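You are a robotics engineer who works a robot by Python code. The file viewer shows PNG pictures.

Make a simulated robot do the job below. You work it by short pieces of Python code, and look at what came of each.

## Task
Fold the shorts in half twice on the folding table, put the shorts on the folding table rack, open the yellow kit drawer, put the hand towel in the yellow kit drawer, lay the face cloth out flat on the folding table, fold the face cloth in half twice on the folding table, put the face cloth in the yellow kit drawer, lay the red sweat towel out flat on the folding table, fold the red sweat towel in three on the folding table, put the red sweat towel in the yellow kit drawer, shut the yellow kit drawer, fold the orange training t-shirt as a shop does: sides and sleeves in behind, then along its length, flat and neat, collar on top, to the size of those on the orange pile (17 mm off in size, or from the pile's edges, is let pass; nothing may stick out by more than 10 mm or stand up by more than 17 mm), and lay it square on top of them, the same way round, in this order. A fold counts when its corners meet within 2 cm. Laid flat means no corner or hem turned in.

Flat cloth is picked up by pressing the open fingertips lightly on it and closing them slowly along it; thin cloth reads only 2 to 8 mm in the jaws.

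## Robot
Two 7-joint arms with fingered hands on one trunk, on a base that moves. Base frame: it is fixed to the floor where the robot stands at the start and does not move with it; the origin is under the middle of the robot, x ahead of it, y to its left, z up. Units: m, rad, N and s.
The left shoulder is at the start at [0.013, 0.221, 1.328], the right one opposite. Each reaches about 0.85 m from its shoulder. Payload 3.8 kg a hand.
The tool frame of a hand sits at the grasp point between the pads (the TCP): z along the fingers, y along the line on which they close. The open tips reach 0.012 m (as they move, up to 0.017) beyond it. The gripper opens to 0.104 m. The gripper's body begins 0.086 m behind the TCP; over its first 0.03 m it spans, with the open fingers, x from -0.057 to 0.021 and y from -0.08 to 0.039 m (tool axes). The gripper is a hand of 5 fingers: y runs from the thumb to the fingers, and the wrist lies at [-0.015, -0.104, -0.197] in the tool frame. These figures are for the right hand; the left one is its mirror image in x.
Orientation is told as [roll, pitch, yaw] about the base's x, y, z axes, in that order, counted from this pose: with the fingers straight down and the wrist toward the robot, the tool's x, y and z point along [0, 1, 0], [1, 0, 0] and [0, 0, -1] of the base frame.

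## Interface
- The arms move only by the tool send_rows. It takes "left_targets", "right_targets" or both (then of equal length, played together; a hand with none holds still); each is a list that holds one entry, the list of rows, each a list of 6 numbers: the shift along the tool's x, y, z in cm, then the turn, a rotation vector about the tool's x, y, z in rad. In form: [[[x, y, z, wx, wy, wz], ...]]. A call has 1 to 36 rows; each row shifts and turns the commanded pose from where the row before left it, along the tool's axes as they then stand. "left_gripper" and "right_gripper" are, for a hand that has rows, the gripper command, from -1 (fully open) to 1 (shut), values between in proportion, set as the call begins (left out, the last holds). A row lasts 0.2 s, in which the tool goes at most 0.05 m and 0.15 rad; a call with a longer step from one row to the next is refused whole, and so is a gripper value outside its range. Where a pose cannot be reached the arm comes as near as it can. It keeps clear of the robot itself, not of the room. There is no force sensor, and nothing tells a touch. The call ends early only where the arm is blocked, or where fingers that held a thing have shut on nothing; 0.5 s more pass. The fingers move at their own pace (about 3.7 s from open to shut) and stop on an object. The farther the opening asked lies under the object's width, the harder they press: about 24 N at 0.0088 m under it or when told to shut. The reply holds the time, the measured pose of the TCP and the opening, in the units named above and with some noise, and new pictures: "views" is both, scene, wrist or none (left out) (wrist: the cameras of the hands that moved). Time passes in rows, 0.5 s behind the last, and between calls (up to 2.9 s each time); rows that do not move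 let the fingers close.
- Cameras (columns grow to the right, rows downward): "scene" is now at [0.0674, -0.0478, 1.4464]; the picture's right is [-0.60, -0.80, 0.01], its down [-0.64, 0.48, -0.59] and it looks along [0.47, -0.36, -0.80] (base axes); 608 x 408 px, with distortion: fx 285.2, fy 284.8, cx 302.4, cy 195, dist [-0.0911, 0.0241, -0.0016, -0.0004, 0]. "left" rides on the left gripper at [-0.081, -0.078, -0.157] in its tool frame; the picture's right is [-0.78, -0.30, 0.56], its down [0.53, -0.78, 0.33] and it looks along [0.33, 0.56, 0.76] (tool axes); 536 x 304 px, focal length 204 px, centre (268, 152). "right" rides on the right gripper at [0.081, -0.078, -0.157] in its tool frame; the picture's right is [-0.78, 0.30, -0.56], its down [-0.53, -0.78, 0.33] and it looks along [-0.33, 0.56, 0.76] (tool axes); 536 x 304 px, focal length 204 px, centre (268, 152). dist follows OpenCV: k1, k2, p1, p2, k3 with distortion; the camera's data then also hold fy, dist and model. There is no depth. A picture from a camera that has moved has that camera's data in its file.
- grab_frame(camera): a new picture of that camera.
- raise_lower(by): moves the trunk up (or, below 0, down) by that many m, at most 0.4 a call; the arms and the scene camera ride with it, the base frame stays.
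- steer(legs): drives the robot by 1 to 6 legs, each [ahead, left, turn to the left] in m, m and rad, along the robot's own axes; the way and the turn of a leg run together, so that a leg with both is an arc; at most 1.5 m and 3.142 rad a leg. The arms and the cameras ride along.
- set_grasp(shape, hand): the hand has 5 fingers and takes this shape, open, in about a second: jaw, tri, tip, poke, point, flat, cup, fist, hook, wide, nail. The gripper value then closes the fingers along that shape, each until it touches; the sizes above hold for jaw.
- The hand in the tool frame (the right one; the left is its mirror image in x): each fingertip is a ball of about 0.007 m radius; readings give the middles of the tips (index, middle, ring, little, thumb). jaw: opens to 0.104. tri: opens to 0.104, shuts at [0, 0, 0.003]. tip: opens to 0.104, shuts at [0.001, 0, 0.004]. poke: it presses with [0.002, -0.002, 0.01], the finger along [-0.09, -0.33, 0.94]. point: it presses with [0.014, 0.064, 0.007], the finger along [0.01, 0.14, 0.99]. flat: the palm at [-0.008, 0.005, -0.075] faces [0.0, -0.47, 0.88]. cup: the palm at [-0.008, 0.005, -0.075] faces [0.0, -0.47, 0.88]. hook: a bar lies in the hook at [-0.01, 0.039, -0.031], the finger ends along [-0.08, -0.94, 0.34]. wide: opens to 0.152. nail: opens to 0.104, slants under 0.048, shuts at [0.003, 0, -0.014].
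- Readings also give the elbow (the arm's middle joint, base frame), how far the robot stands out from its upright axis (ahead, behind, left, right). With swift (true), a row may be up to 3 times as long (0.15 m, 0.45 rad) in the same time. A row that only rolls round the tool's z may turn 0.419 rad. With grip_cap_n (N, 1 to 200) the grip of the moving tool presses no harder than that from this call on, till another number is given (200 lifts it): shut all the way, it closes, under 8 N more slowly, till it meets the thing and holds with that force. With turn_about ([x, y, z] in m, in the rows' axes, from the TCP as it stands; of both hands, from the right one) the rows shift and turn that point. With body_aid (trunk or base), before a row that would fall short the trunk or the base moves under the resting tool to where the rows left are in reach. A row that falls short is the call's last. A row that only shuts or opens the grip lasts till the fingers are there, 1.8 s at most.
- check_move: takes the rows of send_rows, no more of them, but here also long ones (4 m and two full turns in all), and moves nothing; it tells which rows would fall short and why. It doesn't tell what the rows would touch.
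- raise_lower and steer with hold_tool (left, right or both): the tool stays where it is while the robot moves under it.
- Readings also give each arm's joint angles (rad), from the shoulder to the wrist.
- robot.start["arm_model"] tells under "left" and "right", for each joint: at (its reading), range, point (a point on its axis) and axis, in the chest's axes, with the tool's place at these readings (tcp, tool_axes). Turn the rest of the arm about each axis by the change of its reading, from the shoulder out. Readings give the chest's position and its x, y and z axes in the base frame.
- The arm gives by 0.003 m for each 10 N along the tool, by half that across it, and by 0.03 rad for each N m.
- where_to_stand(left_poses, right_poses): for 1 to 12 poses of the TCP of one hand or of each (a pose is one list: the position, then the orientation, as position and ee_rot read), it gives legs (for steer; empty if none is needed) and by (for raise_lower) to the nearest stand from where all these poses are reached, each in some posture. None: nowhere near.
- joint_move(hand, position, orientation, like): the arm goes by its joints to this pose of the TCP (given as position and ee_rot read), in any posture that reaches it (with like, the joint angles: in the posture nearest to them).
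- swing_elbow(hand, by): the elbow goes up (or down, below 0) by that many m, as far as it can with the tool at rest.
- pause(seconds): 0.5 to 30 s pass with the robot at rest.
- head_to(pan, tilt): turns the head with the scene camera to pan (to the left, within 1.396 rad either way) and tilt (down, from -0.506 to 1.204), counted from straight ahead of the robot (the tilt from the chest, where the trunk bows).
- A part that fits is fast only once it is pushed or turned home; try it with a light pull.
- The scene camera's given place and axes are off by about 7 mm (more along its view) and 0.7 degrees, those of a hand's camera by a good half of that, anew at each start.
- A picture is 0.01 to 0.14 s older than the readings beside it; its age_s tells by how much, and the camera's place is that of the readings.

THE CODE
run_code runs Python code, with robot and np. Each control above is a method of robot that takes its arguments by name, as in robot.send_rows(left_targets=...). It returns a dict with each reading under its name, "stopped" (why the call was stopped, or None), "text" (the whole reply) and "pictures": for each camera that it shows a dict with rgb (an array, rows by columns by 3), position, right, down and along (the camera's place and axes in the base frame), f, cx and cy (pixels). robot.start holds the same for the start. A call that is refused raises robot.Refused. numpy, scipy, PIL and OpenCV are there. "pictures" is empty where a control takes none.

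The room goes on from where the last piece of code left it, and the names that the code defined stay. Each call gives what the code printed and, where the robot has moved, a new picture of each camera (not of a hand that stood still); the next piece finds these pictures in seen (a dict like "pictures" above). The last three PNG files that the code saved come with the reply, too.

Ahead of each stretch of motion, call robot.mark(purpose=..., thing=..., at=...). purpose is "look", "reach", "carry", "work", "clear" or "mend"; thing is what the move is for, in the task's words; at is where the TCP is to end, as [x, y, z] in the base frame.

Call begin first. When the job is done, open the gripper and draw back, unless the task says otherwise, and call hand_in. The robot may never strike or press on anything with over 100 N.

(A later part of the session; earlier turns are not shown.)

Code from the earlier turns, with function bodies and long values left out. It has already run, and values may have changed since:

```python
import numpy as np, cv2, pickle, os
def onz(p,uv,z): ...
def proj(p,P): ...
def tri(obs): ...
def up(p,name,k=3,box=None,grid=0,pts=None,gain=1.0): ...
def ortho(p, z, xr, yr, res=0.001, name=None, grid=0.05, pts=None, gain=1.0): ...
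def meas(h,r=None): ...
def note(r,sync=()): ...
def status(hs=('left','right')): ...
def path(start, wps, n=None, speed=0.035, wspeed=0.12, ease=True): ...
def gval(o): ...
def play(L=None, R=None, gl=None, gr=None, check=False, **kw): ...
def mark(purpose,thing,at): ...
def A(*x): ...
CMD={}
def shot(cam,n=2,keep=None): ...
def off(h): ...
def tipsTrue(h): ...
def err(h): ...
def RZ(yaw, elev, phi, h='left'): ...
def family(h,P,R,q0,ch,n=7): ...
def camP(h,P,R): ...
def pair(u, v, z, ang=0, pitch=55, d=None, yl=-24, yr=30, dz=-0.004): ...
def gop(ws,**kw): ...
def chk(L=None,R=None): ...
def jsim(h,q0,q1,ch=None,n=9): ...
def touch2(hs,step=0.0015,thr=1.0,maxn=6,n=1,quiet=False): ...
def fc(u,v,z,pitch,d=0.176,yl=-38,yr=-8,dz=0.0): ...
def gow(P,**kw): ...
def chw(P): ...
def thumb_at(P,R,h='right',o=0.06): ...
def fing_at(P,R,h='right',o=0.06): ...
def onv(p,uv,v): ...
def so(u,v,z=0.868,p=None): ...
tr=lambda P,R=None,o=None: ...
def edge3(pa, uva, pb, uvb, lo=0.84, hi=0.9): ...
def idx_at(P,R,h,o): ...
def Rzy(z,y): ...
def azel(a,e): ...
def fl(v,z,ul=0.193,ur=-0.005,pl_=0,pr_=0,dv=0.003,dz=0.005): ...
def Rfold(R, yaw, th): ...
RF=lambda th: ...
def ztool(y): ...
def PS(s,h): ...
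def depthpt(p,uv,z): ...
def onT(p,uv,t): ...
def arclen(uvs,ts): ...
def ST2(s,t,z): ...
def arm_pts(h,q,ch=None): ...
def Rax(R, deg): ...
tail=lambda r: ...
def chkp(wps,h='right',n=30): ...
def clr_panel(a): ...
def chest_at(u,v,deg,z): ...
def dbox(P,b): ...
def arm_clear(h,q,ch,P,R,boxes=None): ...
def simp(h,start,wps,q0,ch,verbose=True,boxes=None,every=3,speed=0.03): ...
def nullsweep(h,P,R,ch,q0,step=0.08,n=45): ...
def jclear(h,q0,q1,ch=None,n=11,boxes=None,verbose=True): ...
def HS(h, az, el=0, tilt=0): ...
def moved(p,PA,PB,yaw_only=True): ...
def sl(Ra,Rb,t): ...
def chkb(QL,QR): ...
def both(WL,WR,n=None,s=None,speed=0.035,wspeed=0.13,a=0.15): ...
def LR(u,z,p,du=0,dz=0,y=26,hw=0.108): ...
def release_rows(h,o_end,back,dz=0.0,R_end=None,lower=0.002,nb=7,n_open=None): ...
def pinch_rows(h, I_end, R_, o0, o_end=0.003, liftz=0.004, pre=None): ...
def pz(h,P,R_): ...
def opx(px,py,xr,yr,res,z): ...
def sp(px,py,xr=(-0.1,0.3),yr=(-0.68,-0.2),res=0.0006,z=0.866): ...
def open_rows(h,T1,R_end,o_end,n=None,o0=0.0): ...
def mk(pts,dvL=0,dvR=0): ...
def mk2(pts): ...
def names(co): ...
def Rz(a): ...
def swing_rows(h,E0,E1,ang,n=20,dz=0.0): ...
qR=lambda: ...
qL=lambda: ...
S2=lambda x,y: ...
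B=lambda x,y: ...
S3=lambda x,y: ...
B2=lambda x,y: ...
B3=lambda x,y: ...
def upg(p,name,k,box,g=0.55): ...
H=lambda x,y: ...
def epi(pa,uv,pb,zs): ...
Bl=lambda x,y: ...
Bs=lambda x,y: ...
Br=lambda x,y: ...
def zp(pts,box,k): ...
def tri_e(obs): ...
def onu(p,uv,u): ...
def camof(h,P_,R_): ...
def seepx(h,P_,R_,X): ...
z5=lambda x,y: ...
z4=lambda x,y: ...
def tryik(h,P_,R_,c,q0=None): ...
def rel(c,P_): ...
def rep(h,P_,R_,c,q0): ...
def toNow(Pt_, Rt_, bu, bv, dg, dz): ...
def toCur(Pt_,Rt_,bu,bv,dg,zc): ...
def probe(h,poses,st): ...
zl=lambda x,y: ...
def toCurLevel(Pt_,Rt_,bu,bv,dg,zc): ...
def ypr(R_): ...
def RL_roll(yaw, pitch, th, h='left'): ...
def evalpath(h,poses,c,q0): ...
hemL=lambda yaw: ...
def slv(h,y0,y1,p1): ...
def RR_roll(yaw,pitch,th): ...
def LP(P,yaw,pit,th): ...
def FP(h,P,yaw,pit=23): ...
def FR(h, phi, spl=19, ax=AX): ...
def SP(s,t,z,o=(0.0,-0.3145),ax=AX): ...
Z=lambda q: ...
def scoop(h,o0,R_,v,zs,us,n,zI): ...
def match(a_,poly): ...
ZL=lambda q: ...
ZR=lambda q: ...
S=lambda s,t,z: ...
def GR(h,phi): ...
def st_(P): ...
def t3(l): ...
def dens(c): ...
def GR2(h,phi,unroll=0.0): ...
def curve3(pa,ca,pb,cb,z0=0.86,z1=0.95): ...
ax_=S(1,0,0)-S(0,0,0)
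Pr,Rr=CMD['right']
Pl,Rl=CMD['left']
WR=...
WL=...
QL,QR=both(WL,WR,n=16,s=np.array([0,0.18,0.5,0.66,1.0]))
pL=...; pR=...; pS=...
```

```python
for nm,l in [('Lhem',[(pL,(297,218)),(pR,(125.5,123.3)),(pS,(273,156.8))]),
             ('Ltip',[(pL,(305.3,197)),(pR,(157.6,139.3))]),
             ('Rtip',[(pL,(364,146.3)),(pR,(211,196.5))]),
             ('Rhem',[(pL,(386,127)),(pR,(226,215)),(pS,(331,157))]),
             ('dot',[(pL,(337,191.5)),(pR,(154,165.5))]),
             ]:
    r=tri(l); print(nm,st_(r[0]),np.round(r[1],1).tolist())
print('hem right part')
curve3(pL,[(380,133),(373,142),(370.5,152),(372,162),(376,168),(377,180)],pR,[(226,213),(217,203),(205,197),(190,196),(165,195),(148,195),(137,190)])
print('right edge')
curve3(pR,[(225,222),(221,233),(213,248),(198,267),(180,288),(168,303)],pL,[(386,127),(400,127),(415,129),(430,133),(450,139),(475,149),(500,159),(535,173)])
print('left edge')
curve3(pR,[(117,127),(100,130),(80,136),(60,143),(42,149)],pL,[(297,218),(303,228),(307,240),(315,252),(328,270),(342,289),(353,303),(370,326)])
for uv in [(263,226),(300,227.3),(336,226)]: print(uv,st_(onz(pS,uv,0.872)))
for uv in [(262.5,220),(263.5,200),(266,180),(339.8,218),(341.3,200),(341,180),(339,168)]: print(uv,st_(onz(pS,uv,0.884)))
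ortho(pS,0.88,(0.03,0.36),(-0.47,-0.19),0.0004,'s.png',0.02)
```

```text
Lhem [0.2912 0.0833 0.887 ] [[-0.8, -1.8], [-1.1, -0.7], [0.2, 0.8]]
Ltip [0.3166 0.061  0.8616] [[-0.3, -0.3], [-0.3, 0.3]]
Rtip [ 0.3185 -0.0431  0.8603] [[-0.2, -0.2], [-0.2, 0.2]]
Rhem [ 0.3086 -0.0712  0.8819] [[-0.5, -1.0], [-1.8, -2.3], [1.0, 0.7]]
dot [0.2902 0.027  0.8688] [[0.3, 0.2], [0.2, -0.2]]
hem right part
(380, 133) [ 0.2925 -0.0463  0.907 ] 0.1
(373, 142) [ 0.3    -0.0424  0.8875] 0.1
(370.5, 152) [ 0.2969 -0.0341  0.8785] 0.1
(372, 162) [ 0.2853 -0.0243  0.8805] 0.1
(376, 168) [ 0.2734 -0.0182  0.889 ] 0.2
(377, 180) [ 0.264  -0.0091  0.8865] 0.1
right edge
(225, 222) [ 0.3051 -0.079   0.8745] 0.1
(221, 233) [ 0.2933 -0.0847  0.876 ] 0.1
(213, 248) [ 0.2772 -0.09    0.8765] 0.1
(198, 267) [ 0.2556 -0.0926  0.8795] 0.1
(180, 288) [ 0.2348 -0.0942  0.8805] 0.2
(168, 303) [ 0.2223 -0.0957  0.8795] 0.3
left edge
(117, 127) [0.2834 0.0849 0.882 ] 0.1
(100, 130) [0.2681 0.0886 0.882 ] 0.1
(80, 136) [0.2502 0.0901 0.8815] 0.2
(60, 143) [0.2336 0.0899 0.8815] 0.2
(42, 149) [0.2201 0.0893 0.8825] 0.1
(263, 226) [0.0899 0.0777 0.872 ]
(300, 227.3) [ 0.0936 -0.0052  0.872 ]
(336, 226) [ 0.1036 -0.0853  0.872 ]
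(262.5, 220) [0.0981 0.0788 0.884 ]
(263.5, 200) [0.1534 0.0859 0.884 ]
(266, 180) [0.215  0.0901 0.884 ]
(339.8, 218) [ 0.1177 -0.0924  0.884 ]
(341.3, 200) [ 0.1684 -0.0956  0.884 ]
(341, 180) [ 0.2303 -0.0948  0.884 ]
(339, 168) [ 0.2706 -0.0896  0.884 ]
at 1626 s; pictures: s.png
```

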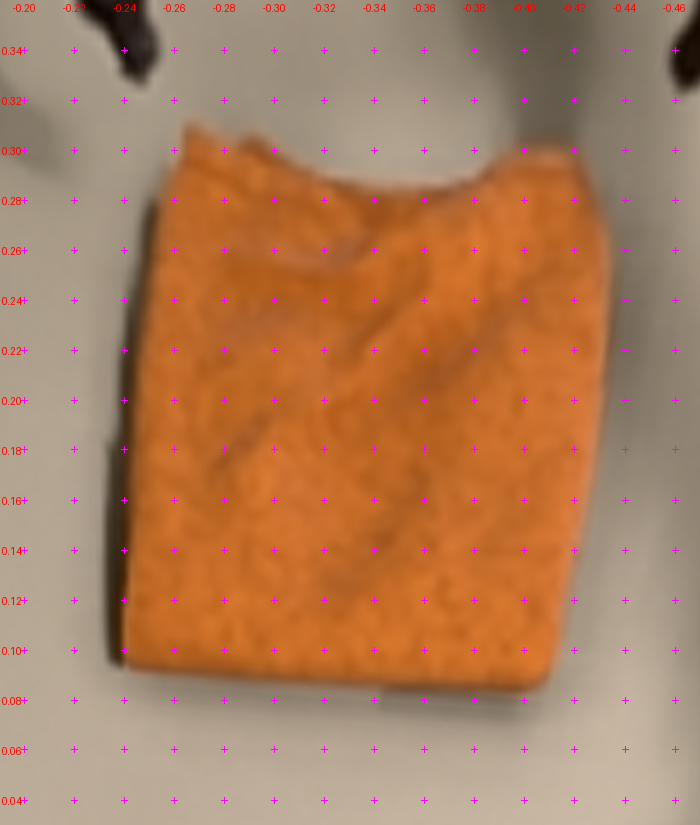

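```python
mark('reach','orange training t-shirt',S(0.23,-0.05,0.91))
note(robot.set_grasp(shape='flat',hand='right')); note(robot.set_grasp(shape='flat',hand='left')); status()
for h,yw,P in (('left',-40,S(0.235,0.062,0.89)),('right',28,S(0.235,-0.066,0.89))):
    P_,R_=FP(h,P,yw); Pm,Rm=meas(h)
    loc=[(Rm.T@(t-off(h)-Pm)) for t in tipsTrue(h)]
    print(h,np.round(loc,3).tolist()); print(np.array([st_(P_+off(h)+R_@l) for l in loc]),'cam',st_(P_+R_@A(-0.081 if h=='left' else 0.081,-0.078,-0.157)))
```

```text
t 1627.9 base [-0.3327 -0.2967 -0.0745] chest [-0.3543 -0.2962  1.2923] trunk [-0.363, 0.094] out [0.76, 0.36, 0.36, 0.36]
  left [ 0.3059 -0.2702  0.9575] err [ 0.1415 -0.4413  0.2758] mm [ 0.002 -0.003  0.   ] open 0.096 q [0.742, 0.286, -0.569, 1.248, 0.712, -0.949, 0.066] elb [-0.0878 -0.0263  1.093 ]
  right [ 0.3008 -0.4332  0.9527] err [-0.38   -0.0113  0.1638] mm [-0.002 -0.005  0.001] open 0.0 q [0.761, 0.274, -0.518, 1.166, 0.78, -0.96, 0.007] elb [-0.1258 -0.6002  1.0968]
left [[-0.011, 0.093, -0.021], [0.011, 0.104, -0.017], [0.031, 0.092, -0.018], [0.053, 0.072, -0.031], [-0.044, 0.054, -0.047]]
[[0.2594 0.0199 0.8797]
 [0.2807 0.0334 0.8803]
 [0.2817 0.0566 0.8766]
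 [0.2725 0.0874 0.8803]
 [0.2029 0.0161 0.888 ]] cam [0.0433 0.068  0.9399]
right [[0.012, 0.096, -0.024], [-0.011, 0.106, -0.02], [-0.032, 0.098, -0.024], [-0.055, 0.076, -0.037], [0.041, 0.056, -0.046]]
[[ 0.2557 -0.02    0.8835]
 [ 0.2784 -0.0324  0.884 ]
 [ 0.284  -0.0547  0.8849]
 [ 0.2774 -0.0885  0.8881]
 [ 0.2018 -0.025   0.8885]] cam [ 0.0423 -0.0926  0.9344]
at 1628 s; pictures: scene, right, left
```

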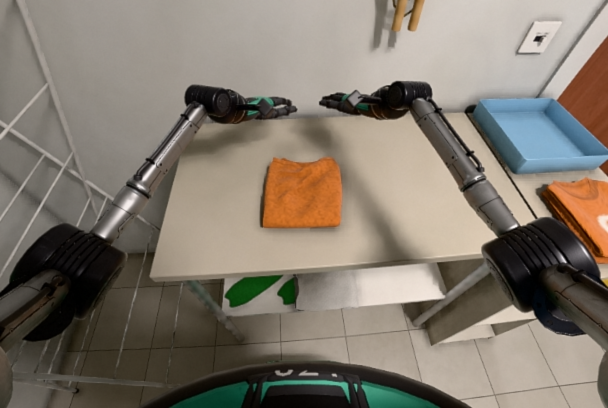

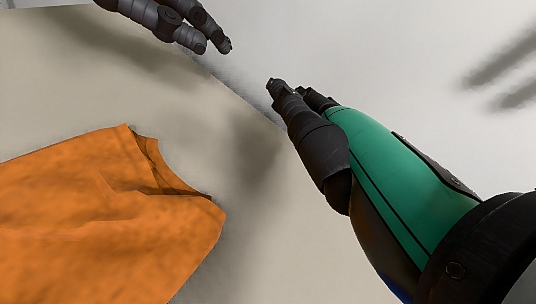

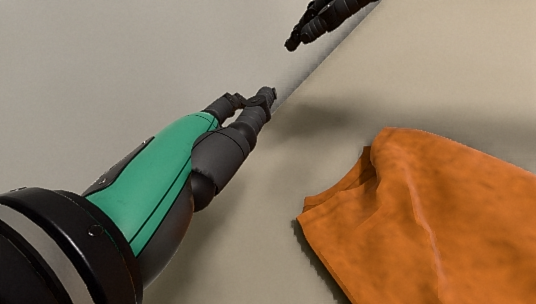

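```python
WL=[FP('left',S(0.25,0.085,0.96),-36,16),FP('left',S(0.228,0.076,0.912),-40),FP('left',S(0.225,0.076,0.897),-40)]
WR=[FP('right',S(0.23,-0.088,0.96),24,16),FP('right',S(0.183,-0.078,0.912),28),FP('right',S(0.180,-0.078,0.895),28)]
QL,QR=both(WL,WR,n=14)
if chkb(QL,QR):
    mark('work','orange training t-shirt',S(0.18,-0.07,0.89))
    play(L=QL,R=QR); print(err('left'),err('right'))
    pS=shot('scene',3,'pr0'); up(pS,'s.png',6,(225,130,385,260),grid=10)
    for h in ('left','right'): print(np.array([st_(t) for t in tipsTrue(h)]))
```

```text
left max step 1.72 0.041
right max step 2.13 0.041
['every row is in reach']
[ 0.7 -0.1  0.1] [-0.9  0.6 -0. ]
[[0.2502 0.0322 0.8904]
 [0.2702 0.0464 0.8908]
 [0.2744 0.0688 0.8922]
 [0.2642 0.102  0.8902]
 [0.1976 0.0307 0.8968]]
[[ 0.1994 -0.0304  0.8875]
 [ 0.2221 -0.0428  0.888 ]
 [ 0.2278 -0.0652  0.8889]
 [ 0.2211 -0.099   0.892 ]
 [ 0.1462 -0.036   0.893 ]]
at 1631 s; pictures: scene, right, left, s.png
```

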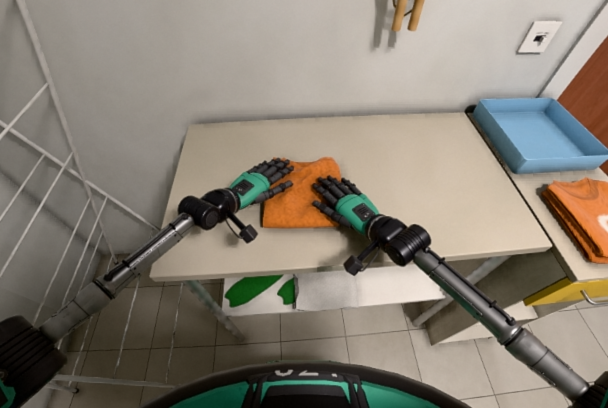

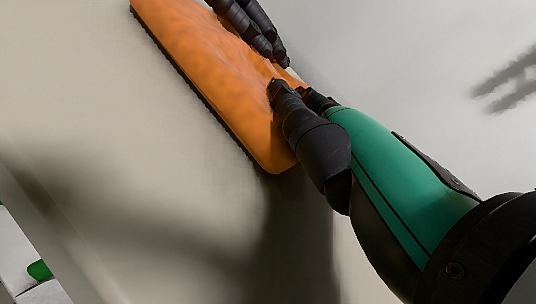

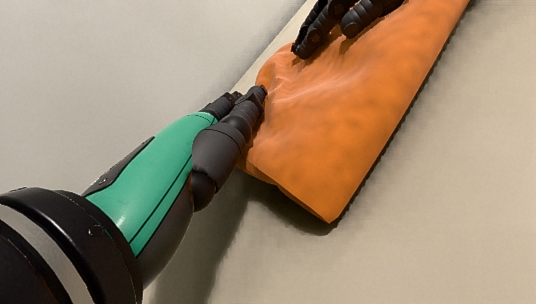

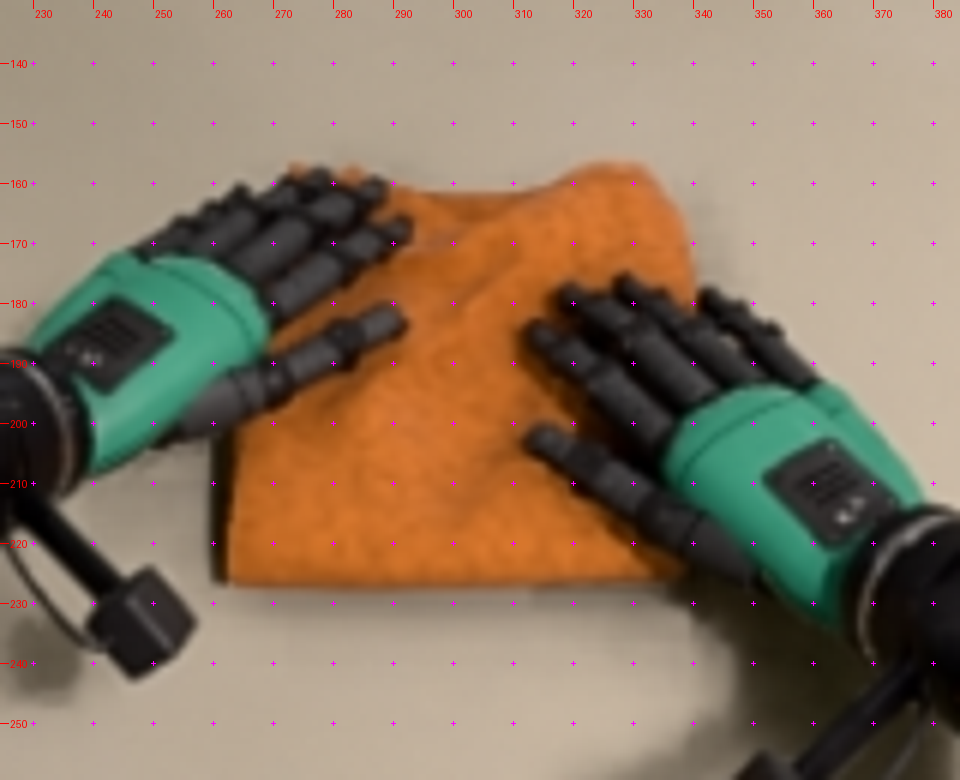

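```python
WL=[FP('left',S(0.225,0.075,0.893),-40),FP('left',S(0.225,0.071,0.891),-40),FP('left',S(0.225,0.071,0.886),-40),FP('left',S(0.225,0.071,0.886),-40)]
WR=[FP('right',S(0.180,-0.078,0.893),28),FP('right',S(0.178,-0.077,0.893),28),FP('right',S(0.172,-0.073,0.893),28),FP('right',S(0.163,-0.069,0.893),28)]
QL,QR=both(WL,WR,n=10,s=np.array([0,0.15,0.4,0.6,1.0]))
play(L=QL,R=QR); print(err('left'),err('right'))
pS=shot('scene',3,'pr1'); up(pS,'s.png',6,(225,130,385,260),grid=10)
pL=shot('left',2,'pr1L'); pR=shot('right',2,'pr1R'); upg(pL,'l.png',4,(220,0,490,240),0.6); upg(pR,'r.png',4,(110,0,340,200),0.6)
```

```text
[0.2 0.1 0.6] [-0.9  0.5 -0.2]
at 1633 s; pictures: scene, right, left, s.png, l.png, r.png
```

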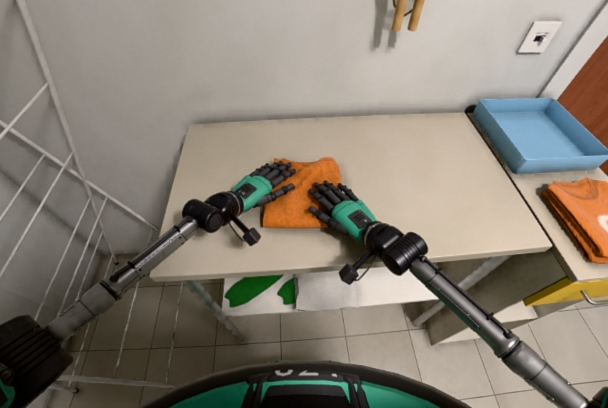

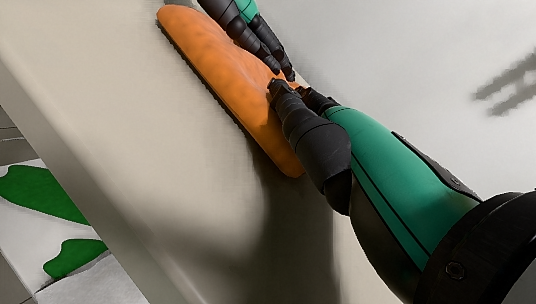

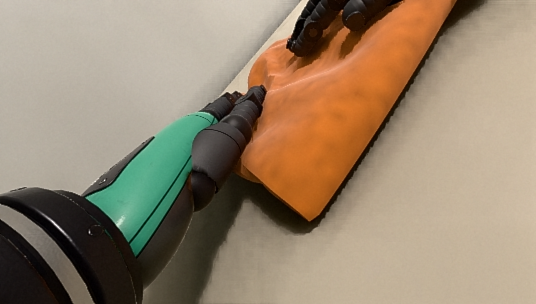

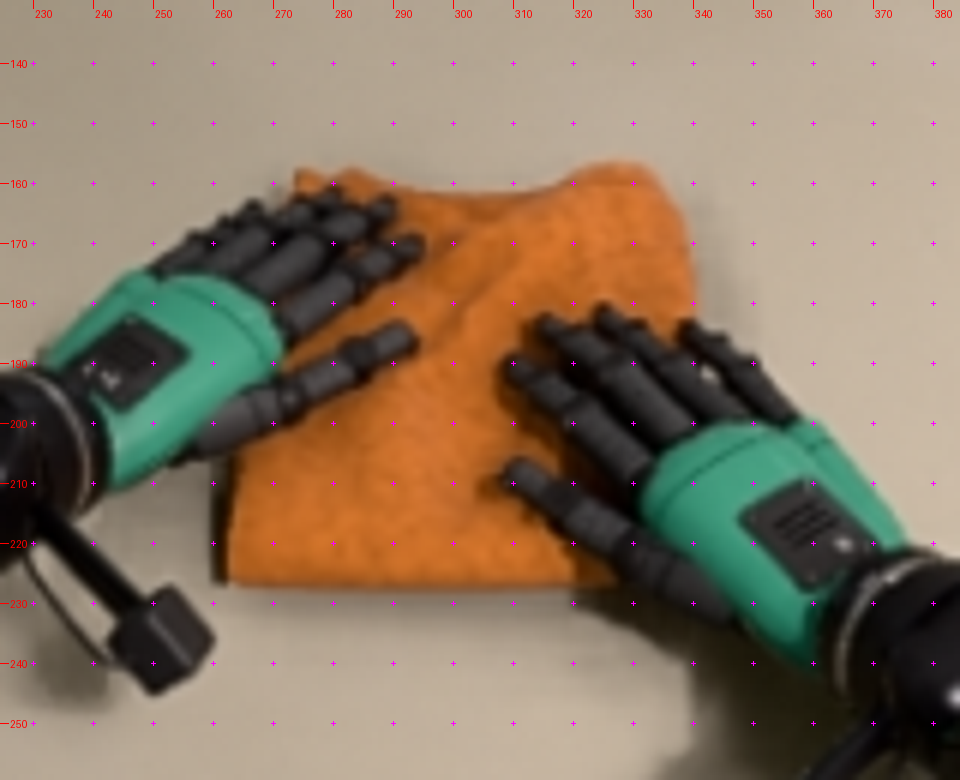

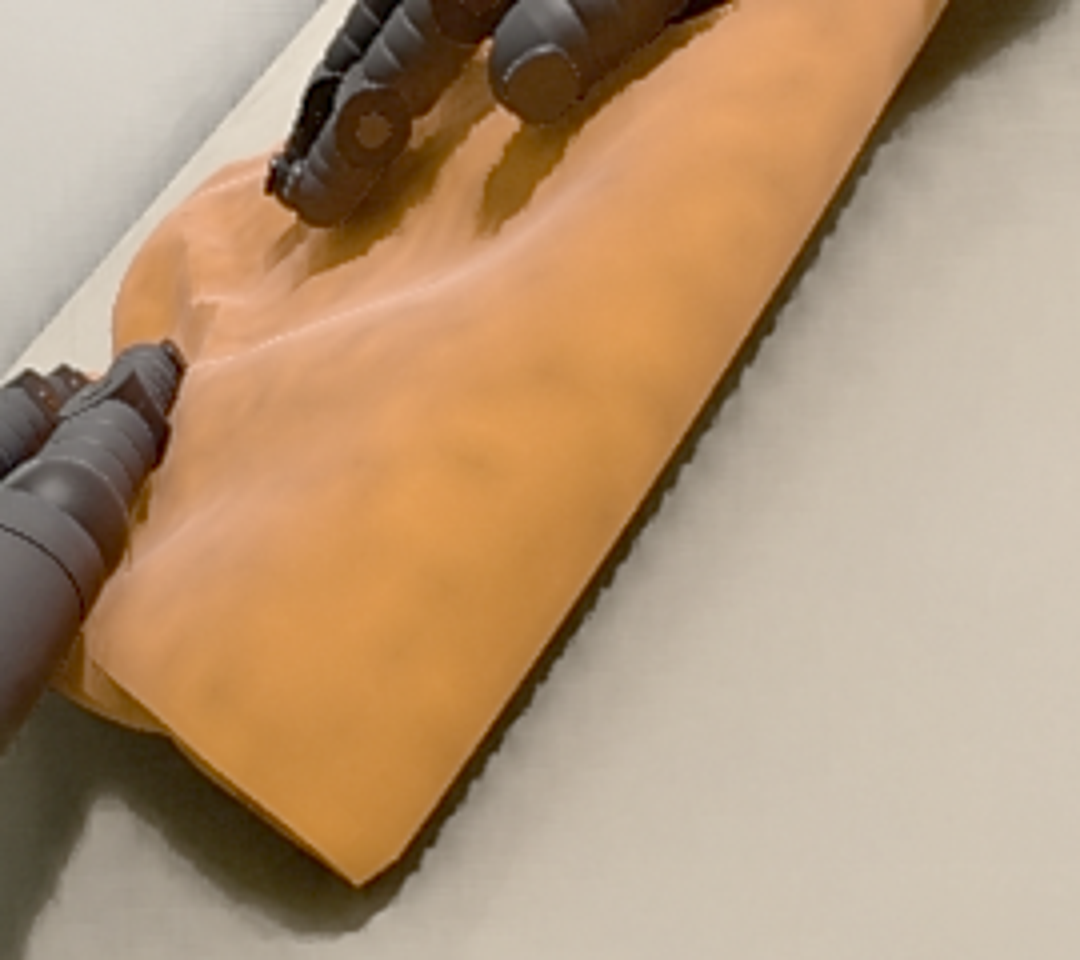

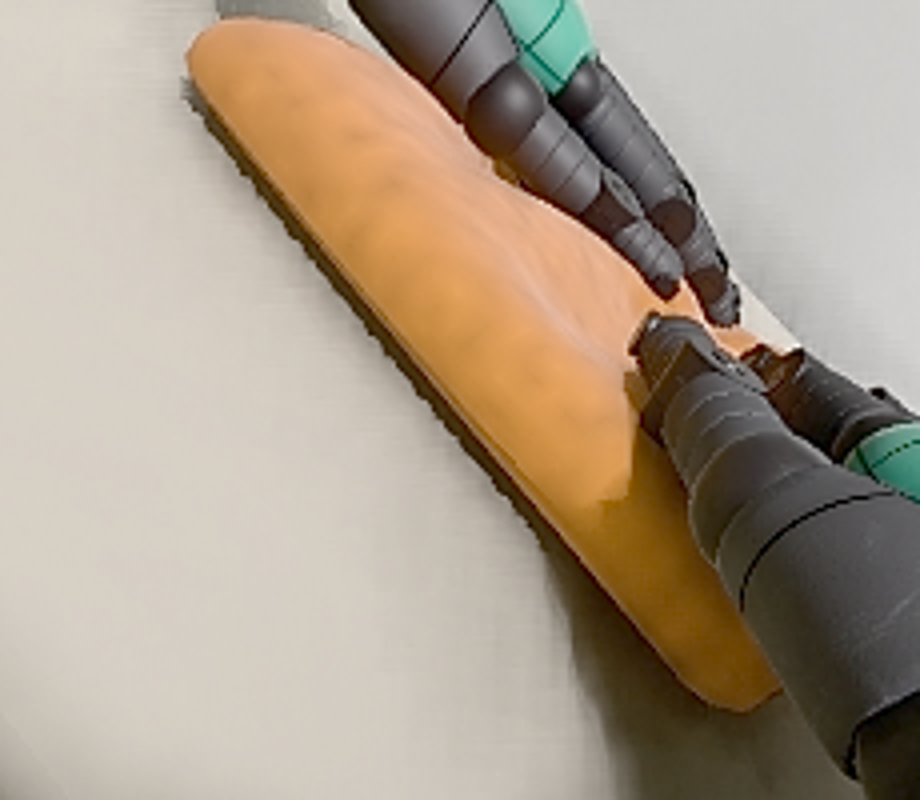

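```python
WR=[FP('right',S(0.180,-0.078,0.897),28),FP('right',S(0.200,-0.086,0.894),28),FP('right',S(0.202,-0.087,0.886),28),FP('right',S(0.187,-0.079,0.886),28)]
QR=path(CMD['right'],WR,n=12)
play(R=QR); print(err('left'),err('right'))
pS=shot('scene',3,'pr2'); up(pS,'s.png',6,(225,130,385,260),grid=10)
pL=shot('left',2,'pr2L'); upg(pL,'l.png',4,(220,0,490,240),0.6)
```

```text
[0.2 0.1 0.6] [-0.6  0.1 -0.2]
at 1636 s; pictures: scene, right, s.png, l.png
```

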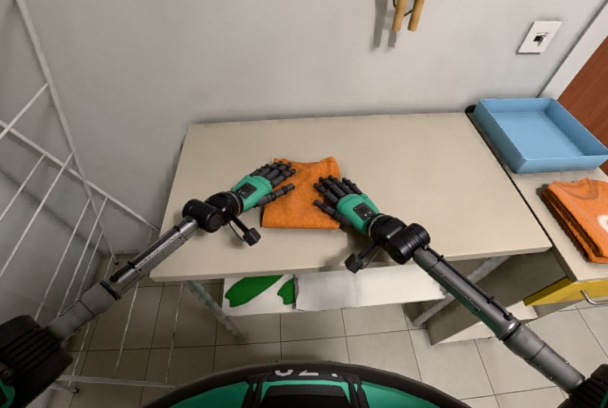

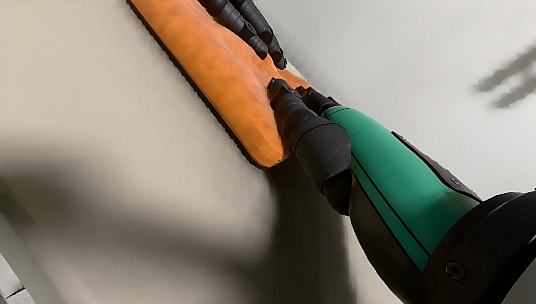

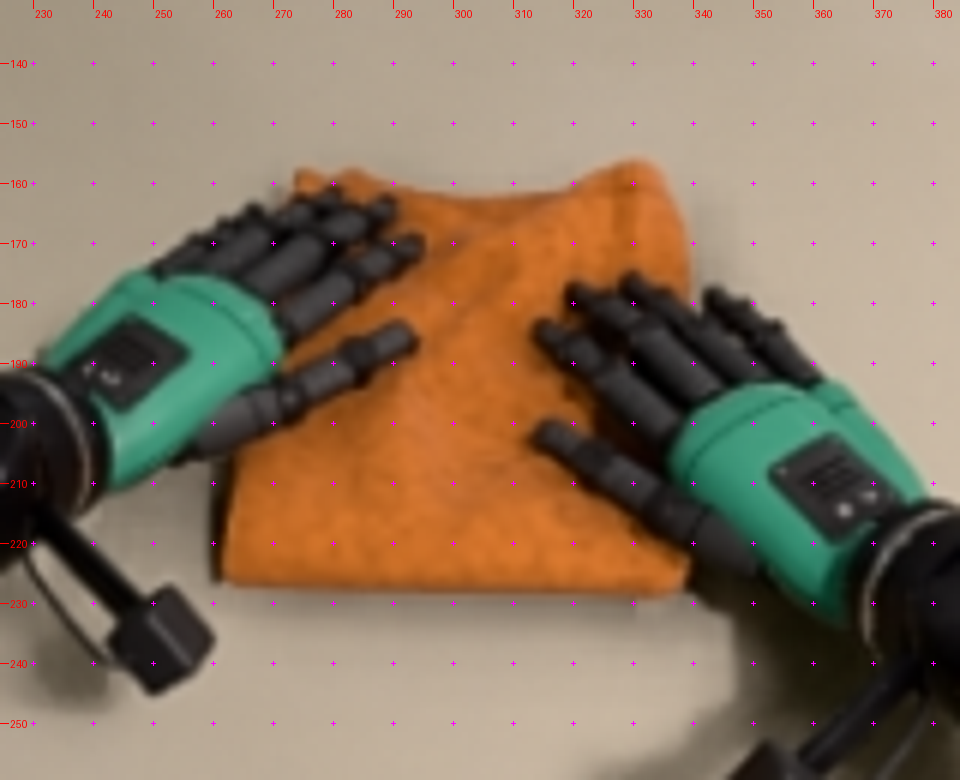

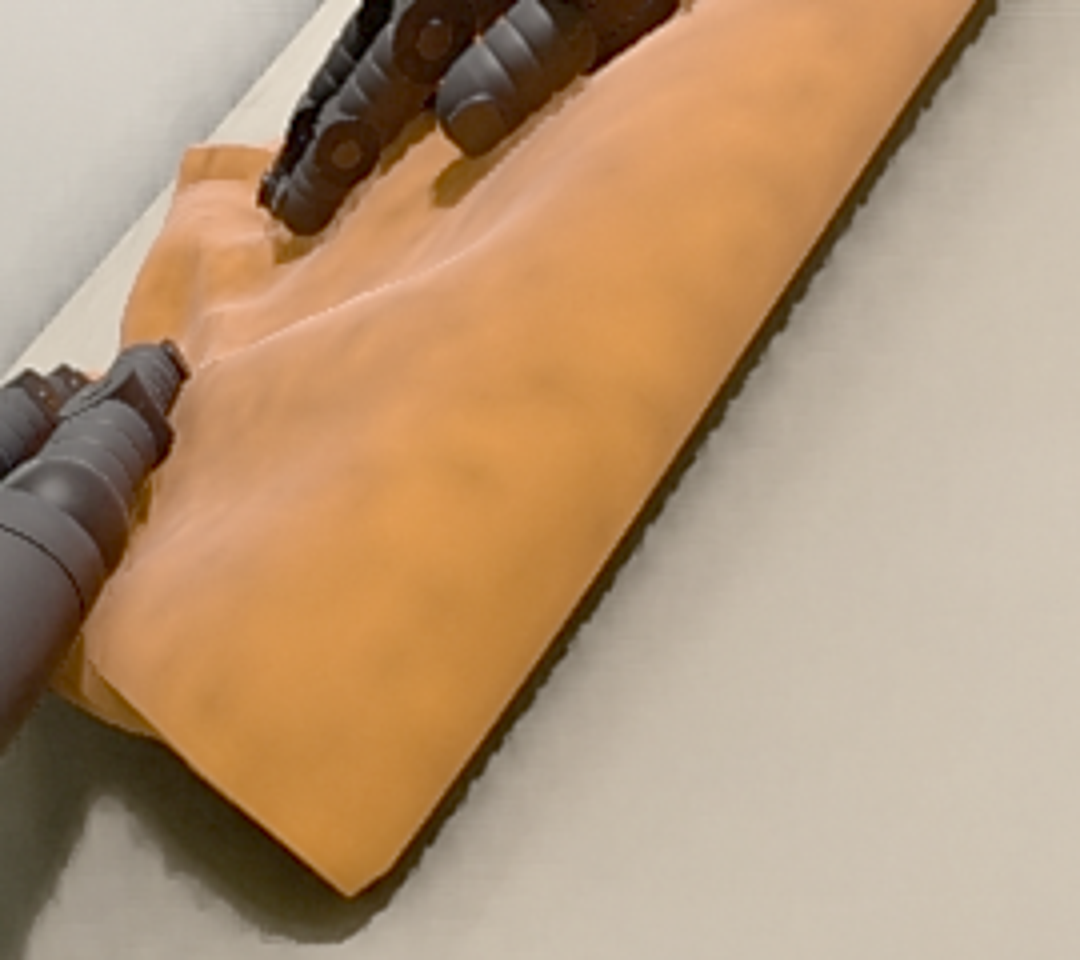

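```python
r=tri([(pL,(266.3,37)),(pS,(330.5,156))]); print(st_(r[0]),r[1])
for uv in [(262,226),(300,227.8),(336,228.6)]: print(uv,st_(onz(pS,uv,0.872)))
for uv in [(339.3,178),(339,168),(335,159)]: print(uv,st_(onz(pS,uv,0.884)))
for h in ('left','right'): print(np.array([st_(t) for t in tipsTrue(h)]))
upg(pL,'l.png',8,(230,20,340,110),0.7); up(pS,'s.png',12,(290,145,350,195),grid=5)
```

```text
[ 0.2982 -0.0666  0.897 ] [array([-0.3,  0.1]), array([0.1, 0.1])]
(262, 226) [0.0894 0.0798 0.872 ]
(300, 227.8) [ 0.092  -0.0055  0.872 ]
(336, 228.6) [ 0.0964 -0.0854  0.872 ]
(339.3, 178) [ 0.2362 -0.0906  0.884 ]
(339, 168) [ 0.2702 -0.0897  0.884 ]
(335, 159) [ 0.3018 -0.079   0.884 ]
[[0.2502 0.0277 0.8798]
 [0.2702 0.0419 0.8802]
 [0.2744 0.0643 0.8816]
 [0.2633 0.0972 0.8797]
 [0.1963 0.028  0.8847]]
[[ 0.2063 -0.0339  0.8813]
 [ 0.2297 -0.0457  0.8802]
 [ 0.2353 -0.068   0.881 ]
 [ 0.2287 -0.1018  0.8841]
 [ 0.1537 -0.0387  0.8851]]
at 1636 s; pictures: l.png, s.png
```

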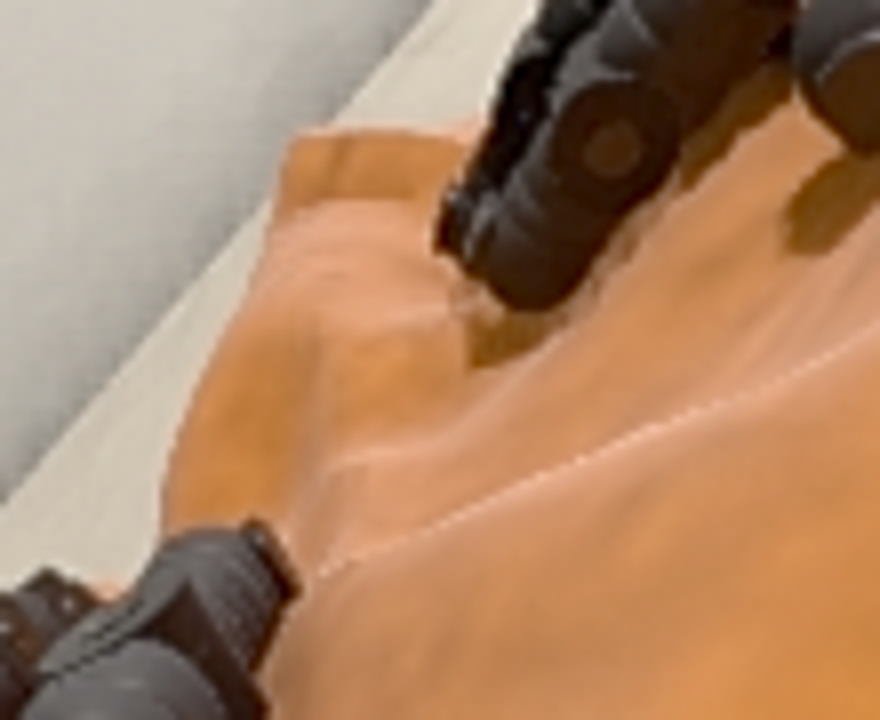

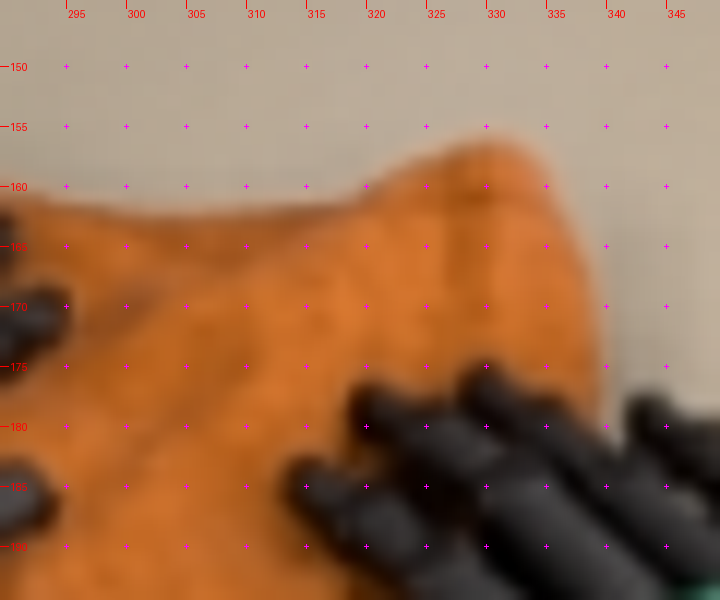

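```python
QR=path(CMD['right'],[FP('right',S(0.186,-0.0785,0.8845),28),FP('right',S(0.179,-0.075,0.8845),28)],n=5)
play(R=QR)
WL=[FP('left',S(0.225,0.071,0.881),-40)]; WR=[FP('right',S(0.179,-0.075,0.879),28)]
QL,QR=both(WL,WR,n=3); play(L=QL,R=QR); print(err('left'),err('right'))
touch2(['left','right'],0.002,1.2,3)
pS=shot('scene',3,'pr3'); up(pS,'s.png',6,(225,130,385,260),grid=10)
pL=shot('left',2,'pr3L'); upg(pL,'l.png',4,(220,0,490,240),0.6)
```

```text
[-0.   0.   1.1] [-0.3 -0.5  1. ]
[('l', np.float64(0.8148), np.float64(1.8)), ('r', np.float64(0.8087), np.float64(2.2))]
[('l', np.float64(0.8128), np.float64(2.9))]
at 1641 s; pictures: scene, right, left, s.png, l.png
```

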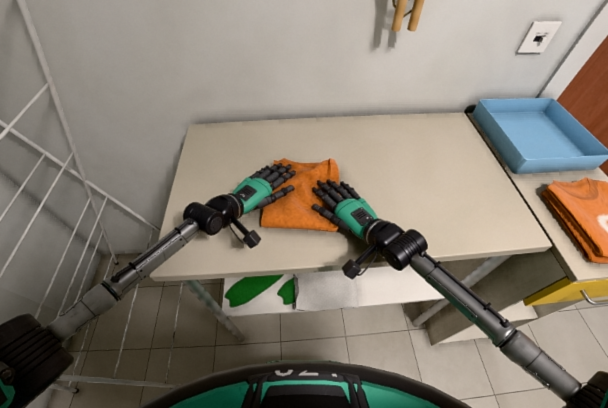

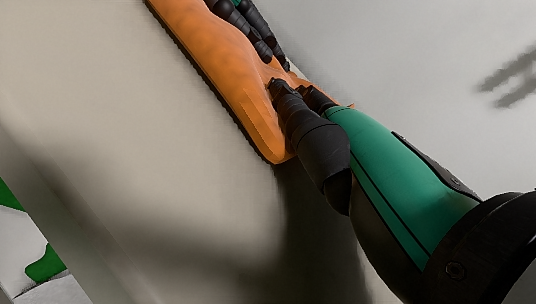

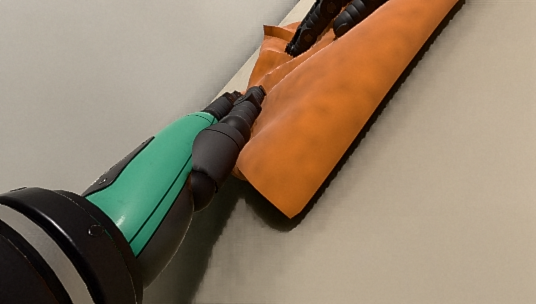

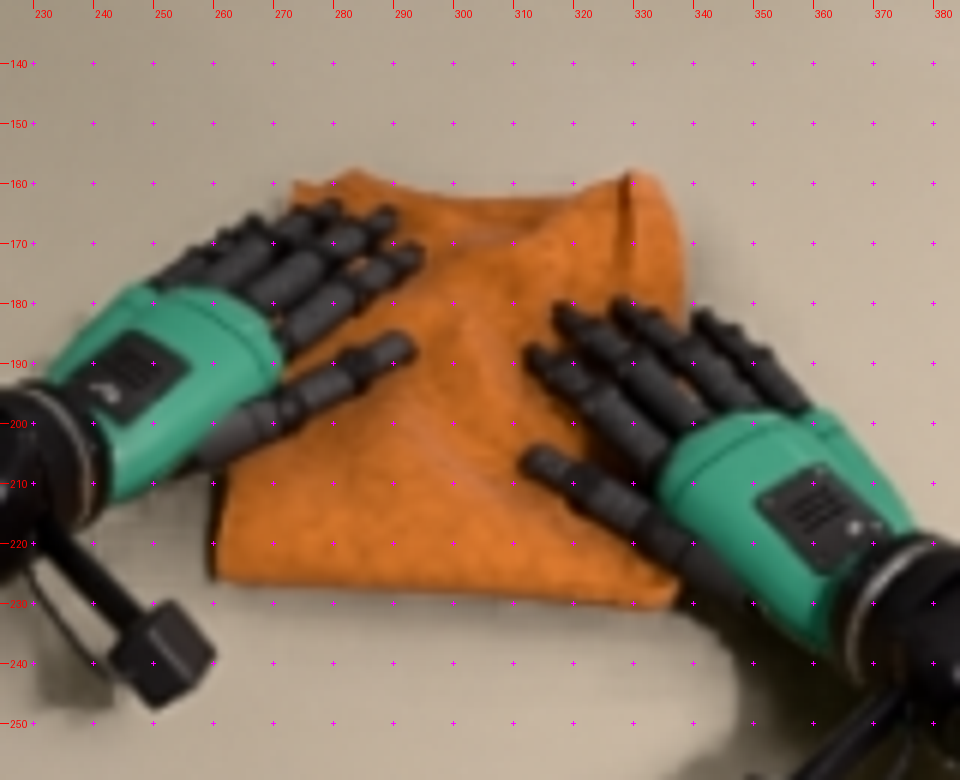

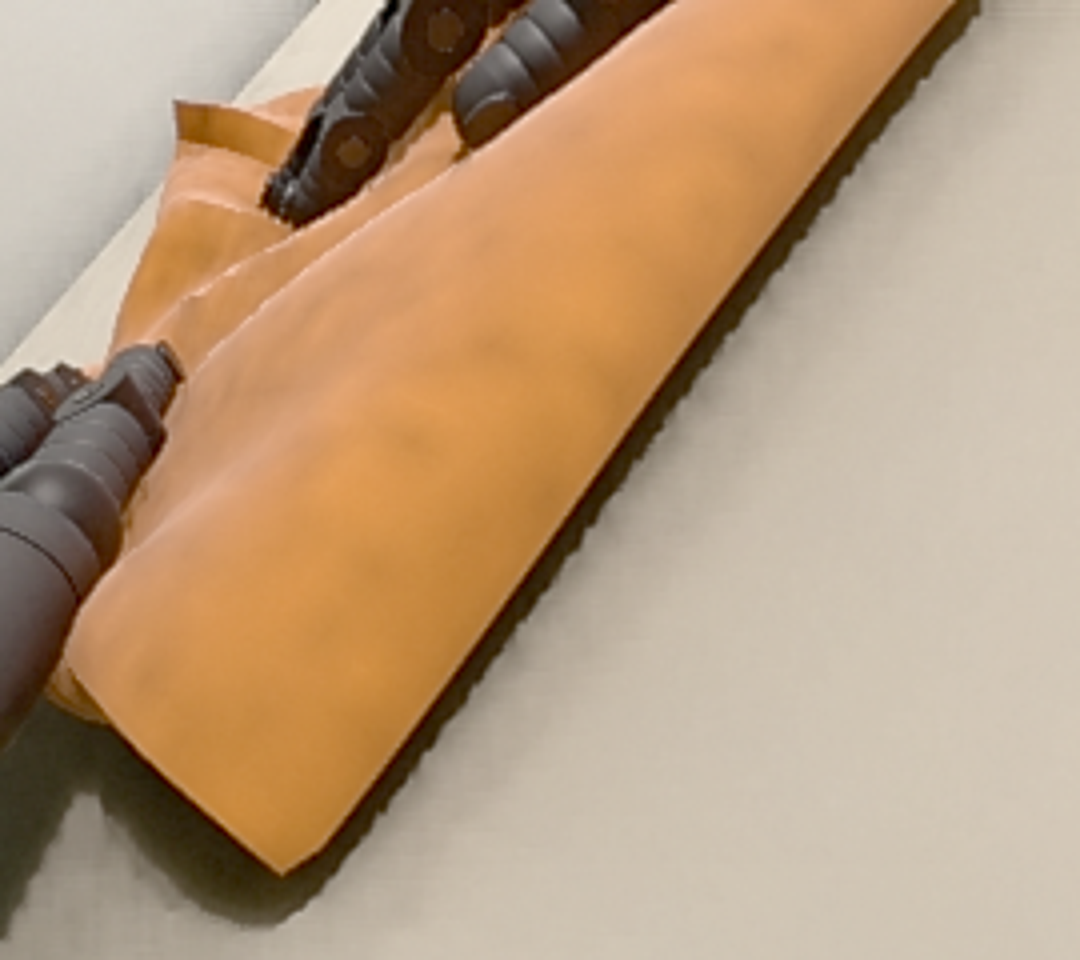

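```python
WL=[FP('left',S(0.224,0.073,0.905),-40),FP('left',S(0.205,0.085,0.935),-40,18)]
WR=[FP('right',S(0.179,-0.077,0.905),28),FP('right',S(0.20,-0.095,0.945),28,18)]
QL,QR=both(WL,WR,n=7); play(L=QL,R=QR)
pS=shot('scene',3,'pr4'); up(pS,'s.png',6,(225,130,385,260),grid=10)
pL=shot('left',2,'pr4L'); upg(pL,'l.png',4,(220,20,490,290),0.6); pR=shot('right',2,'pr4R'); upg(pR,'r.png',4,(70,20,340,290),0.6)
```

```text
at 1643 s; pictures: scene, right, left, s.png, l.png, r.png
```

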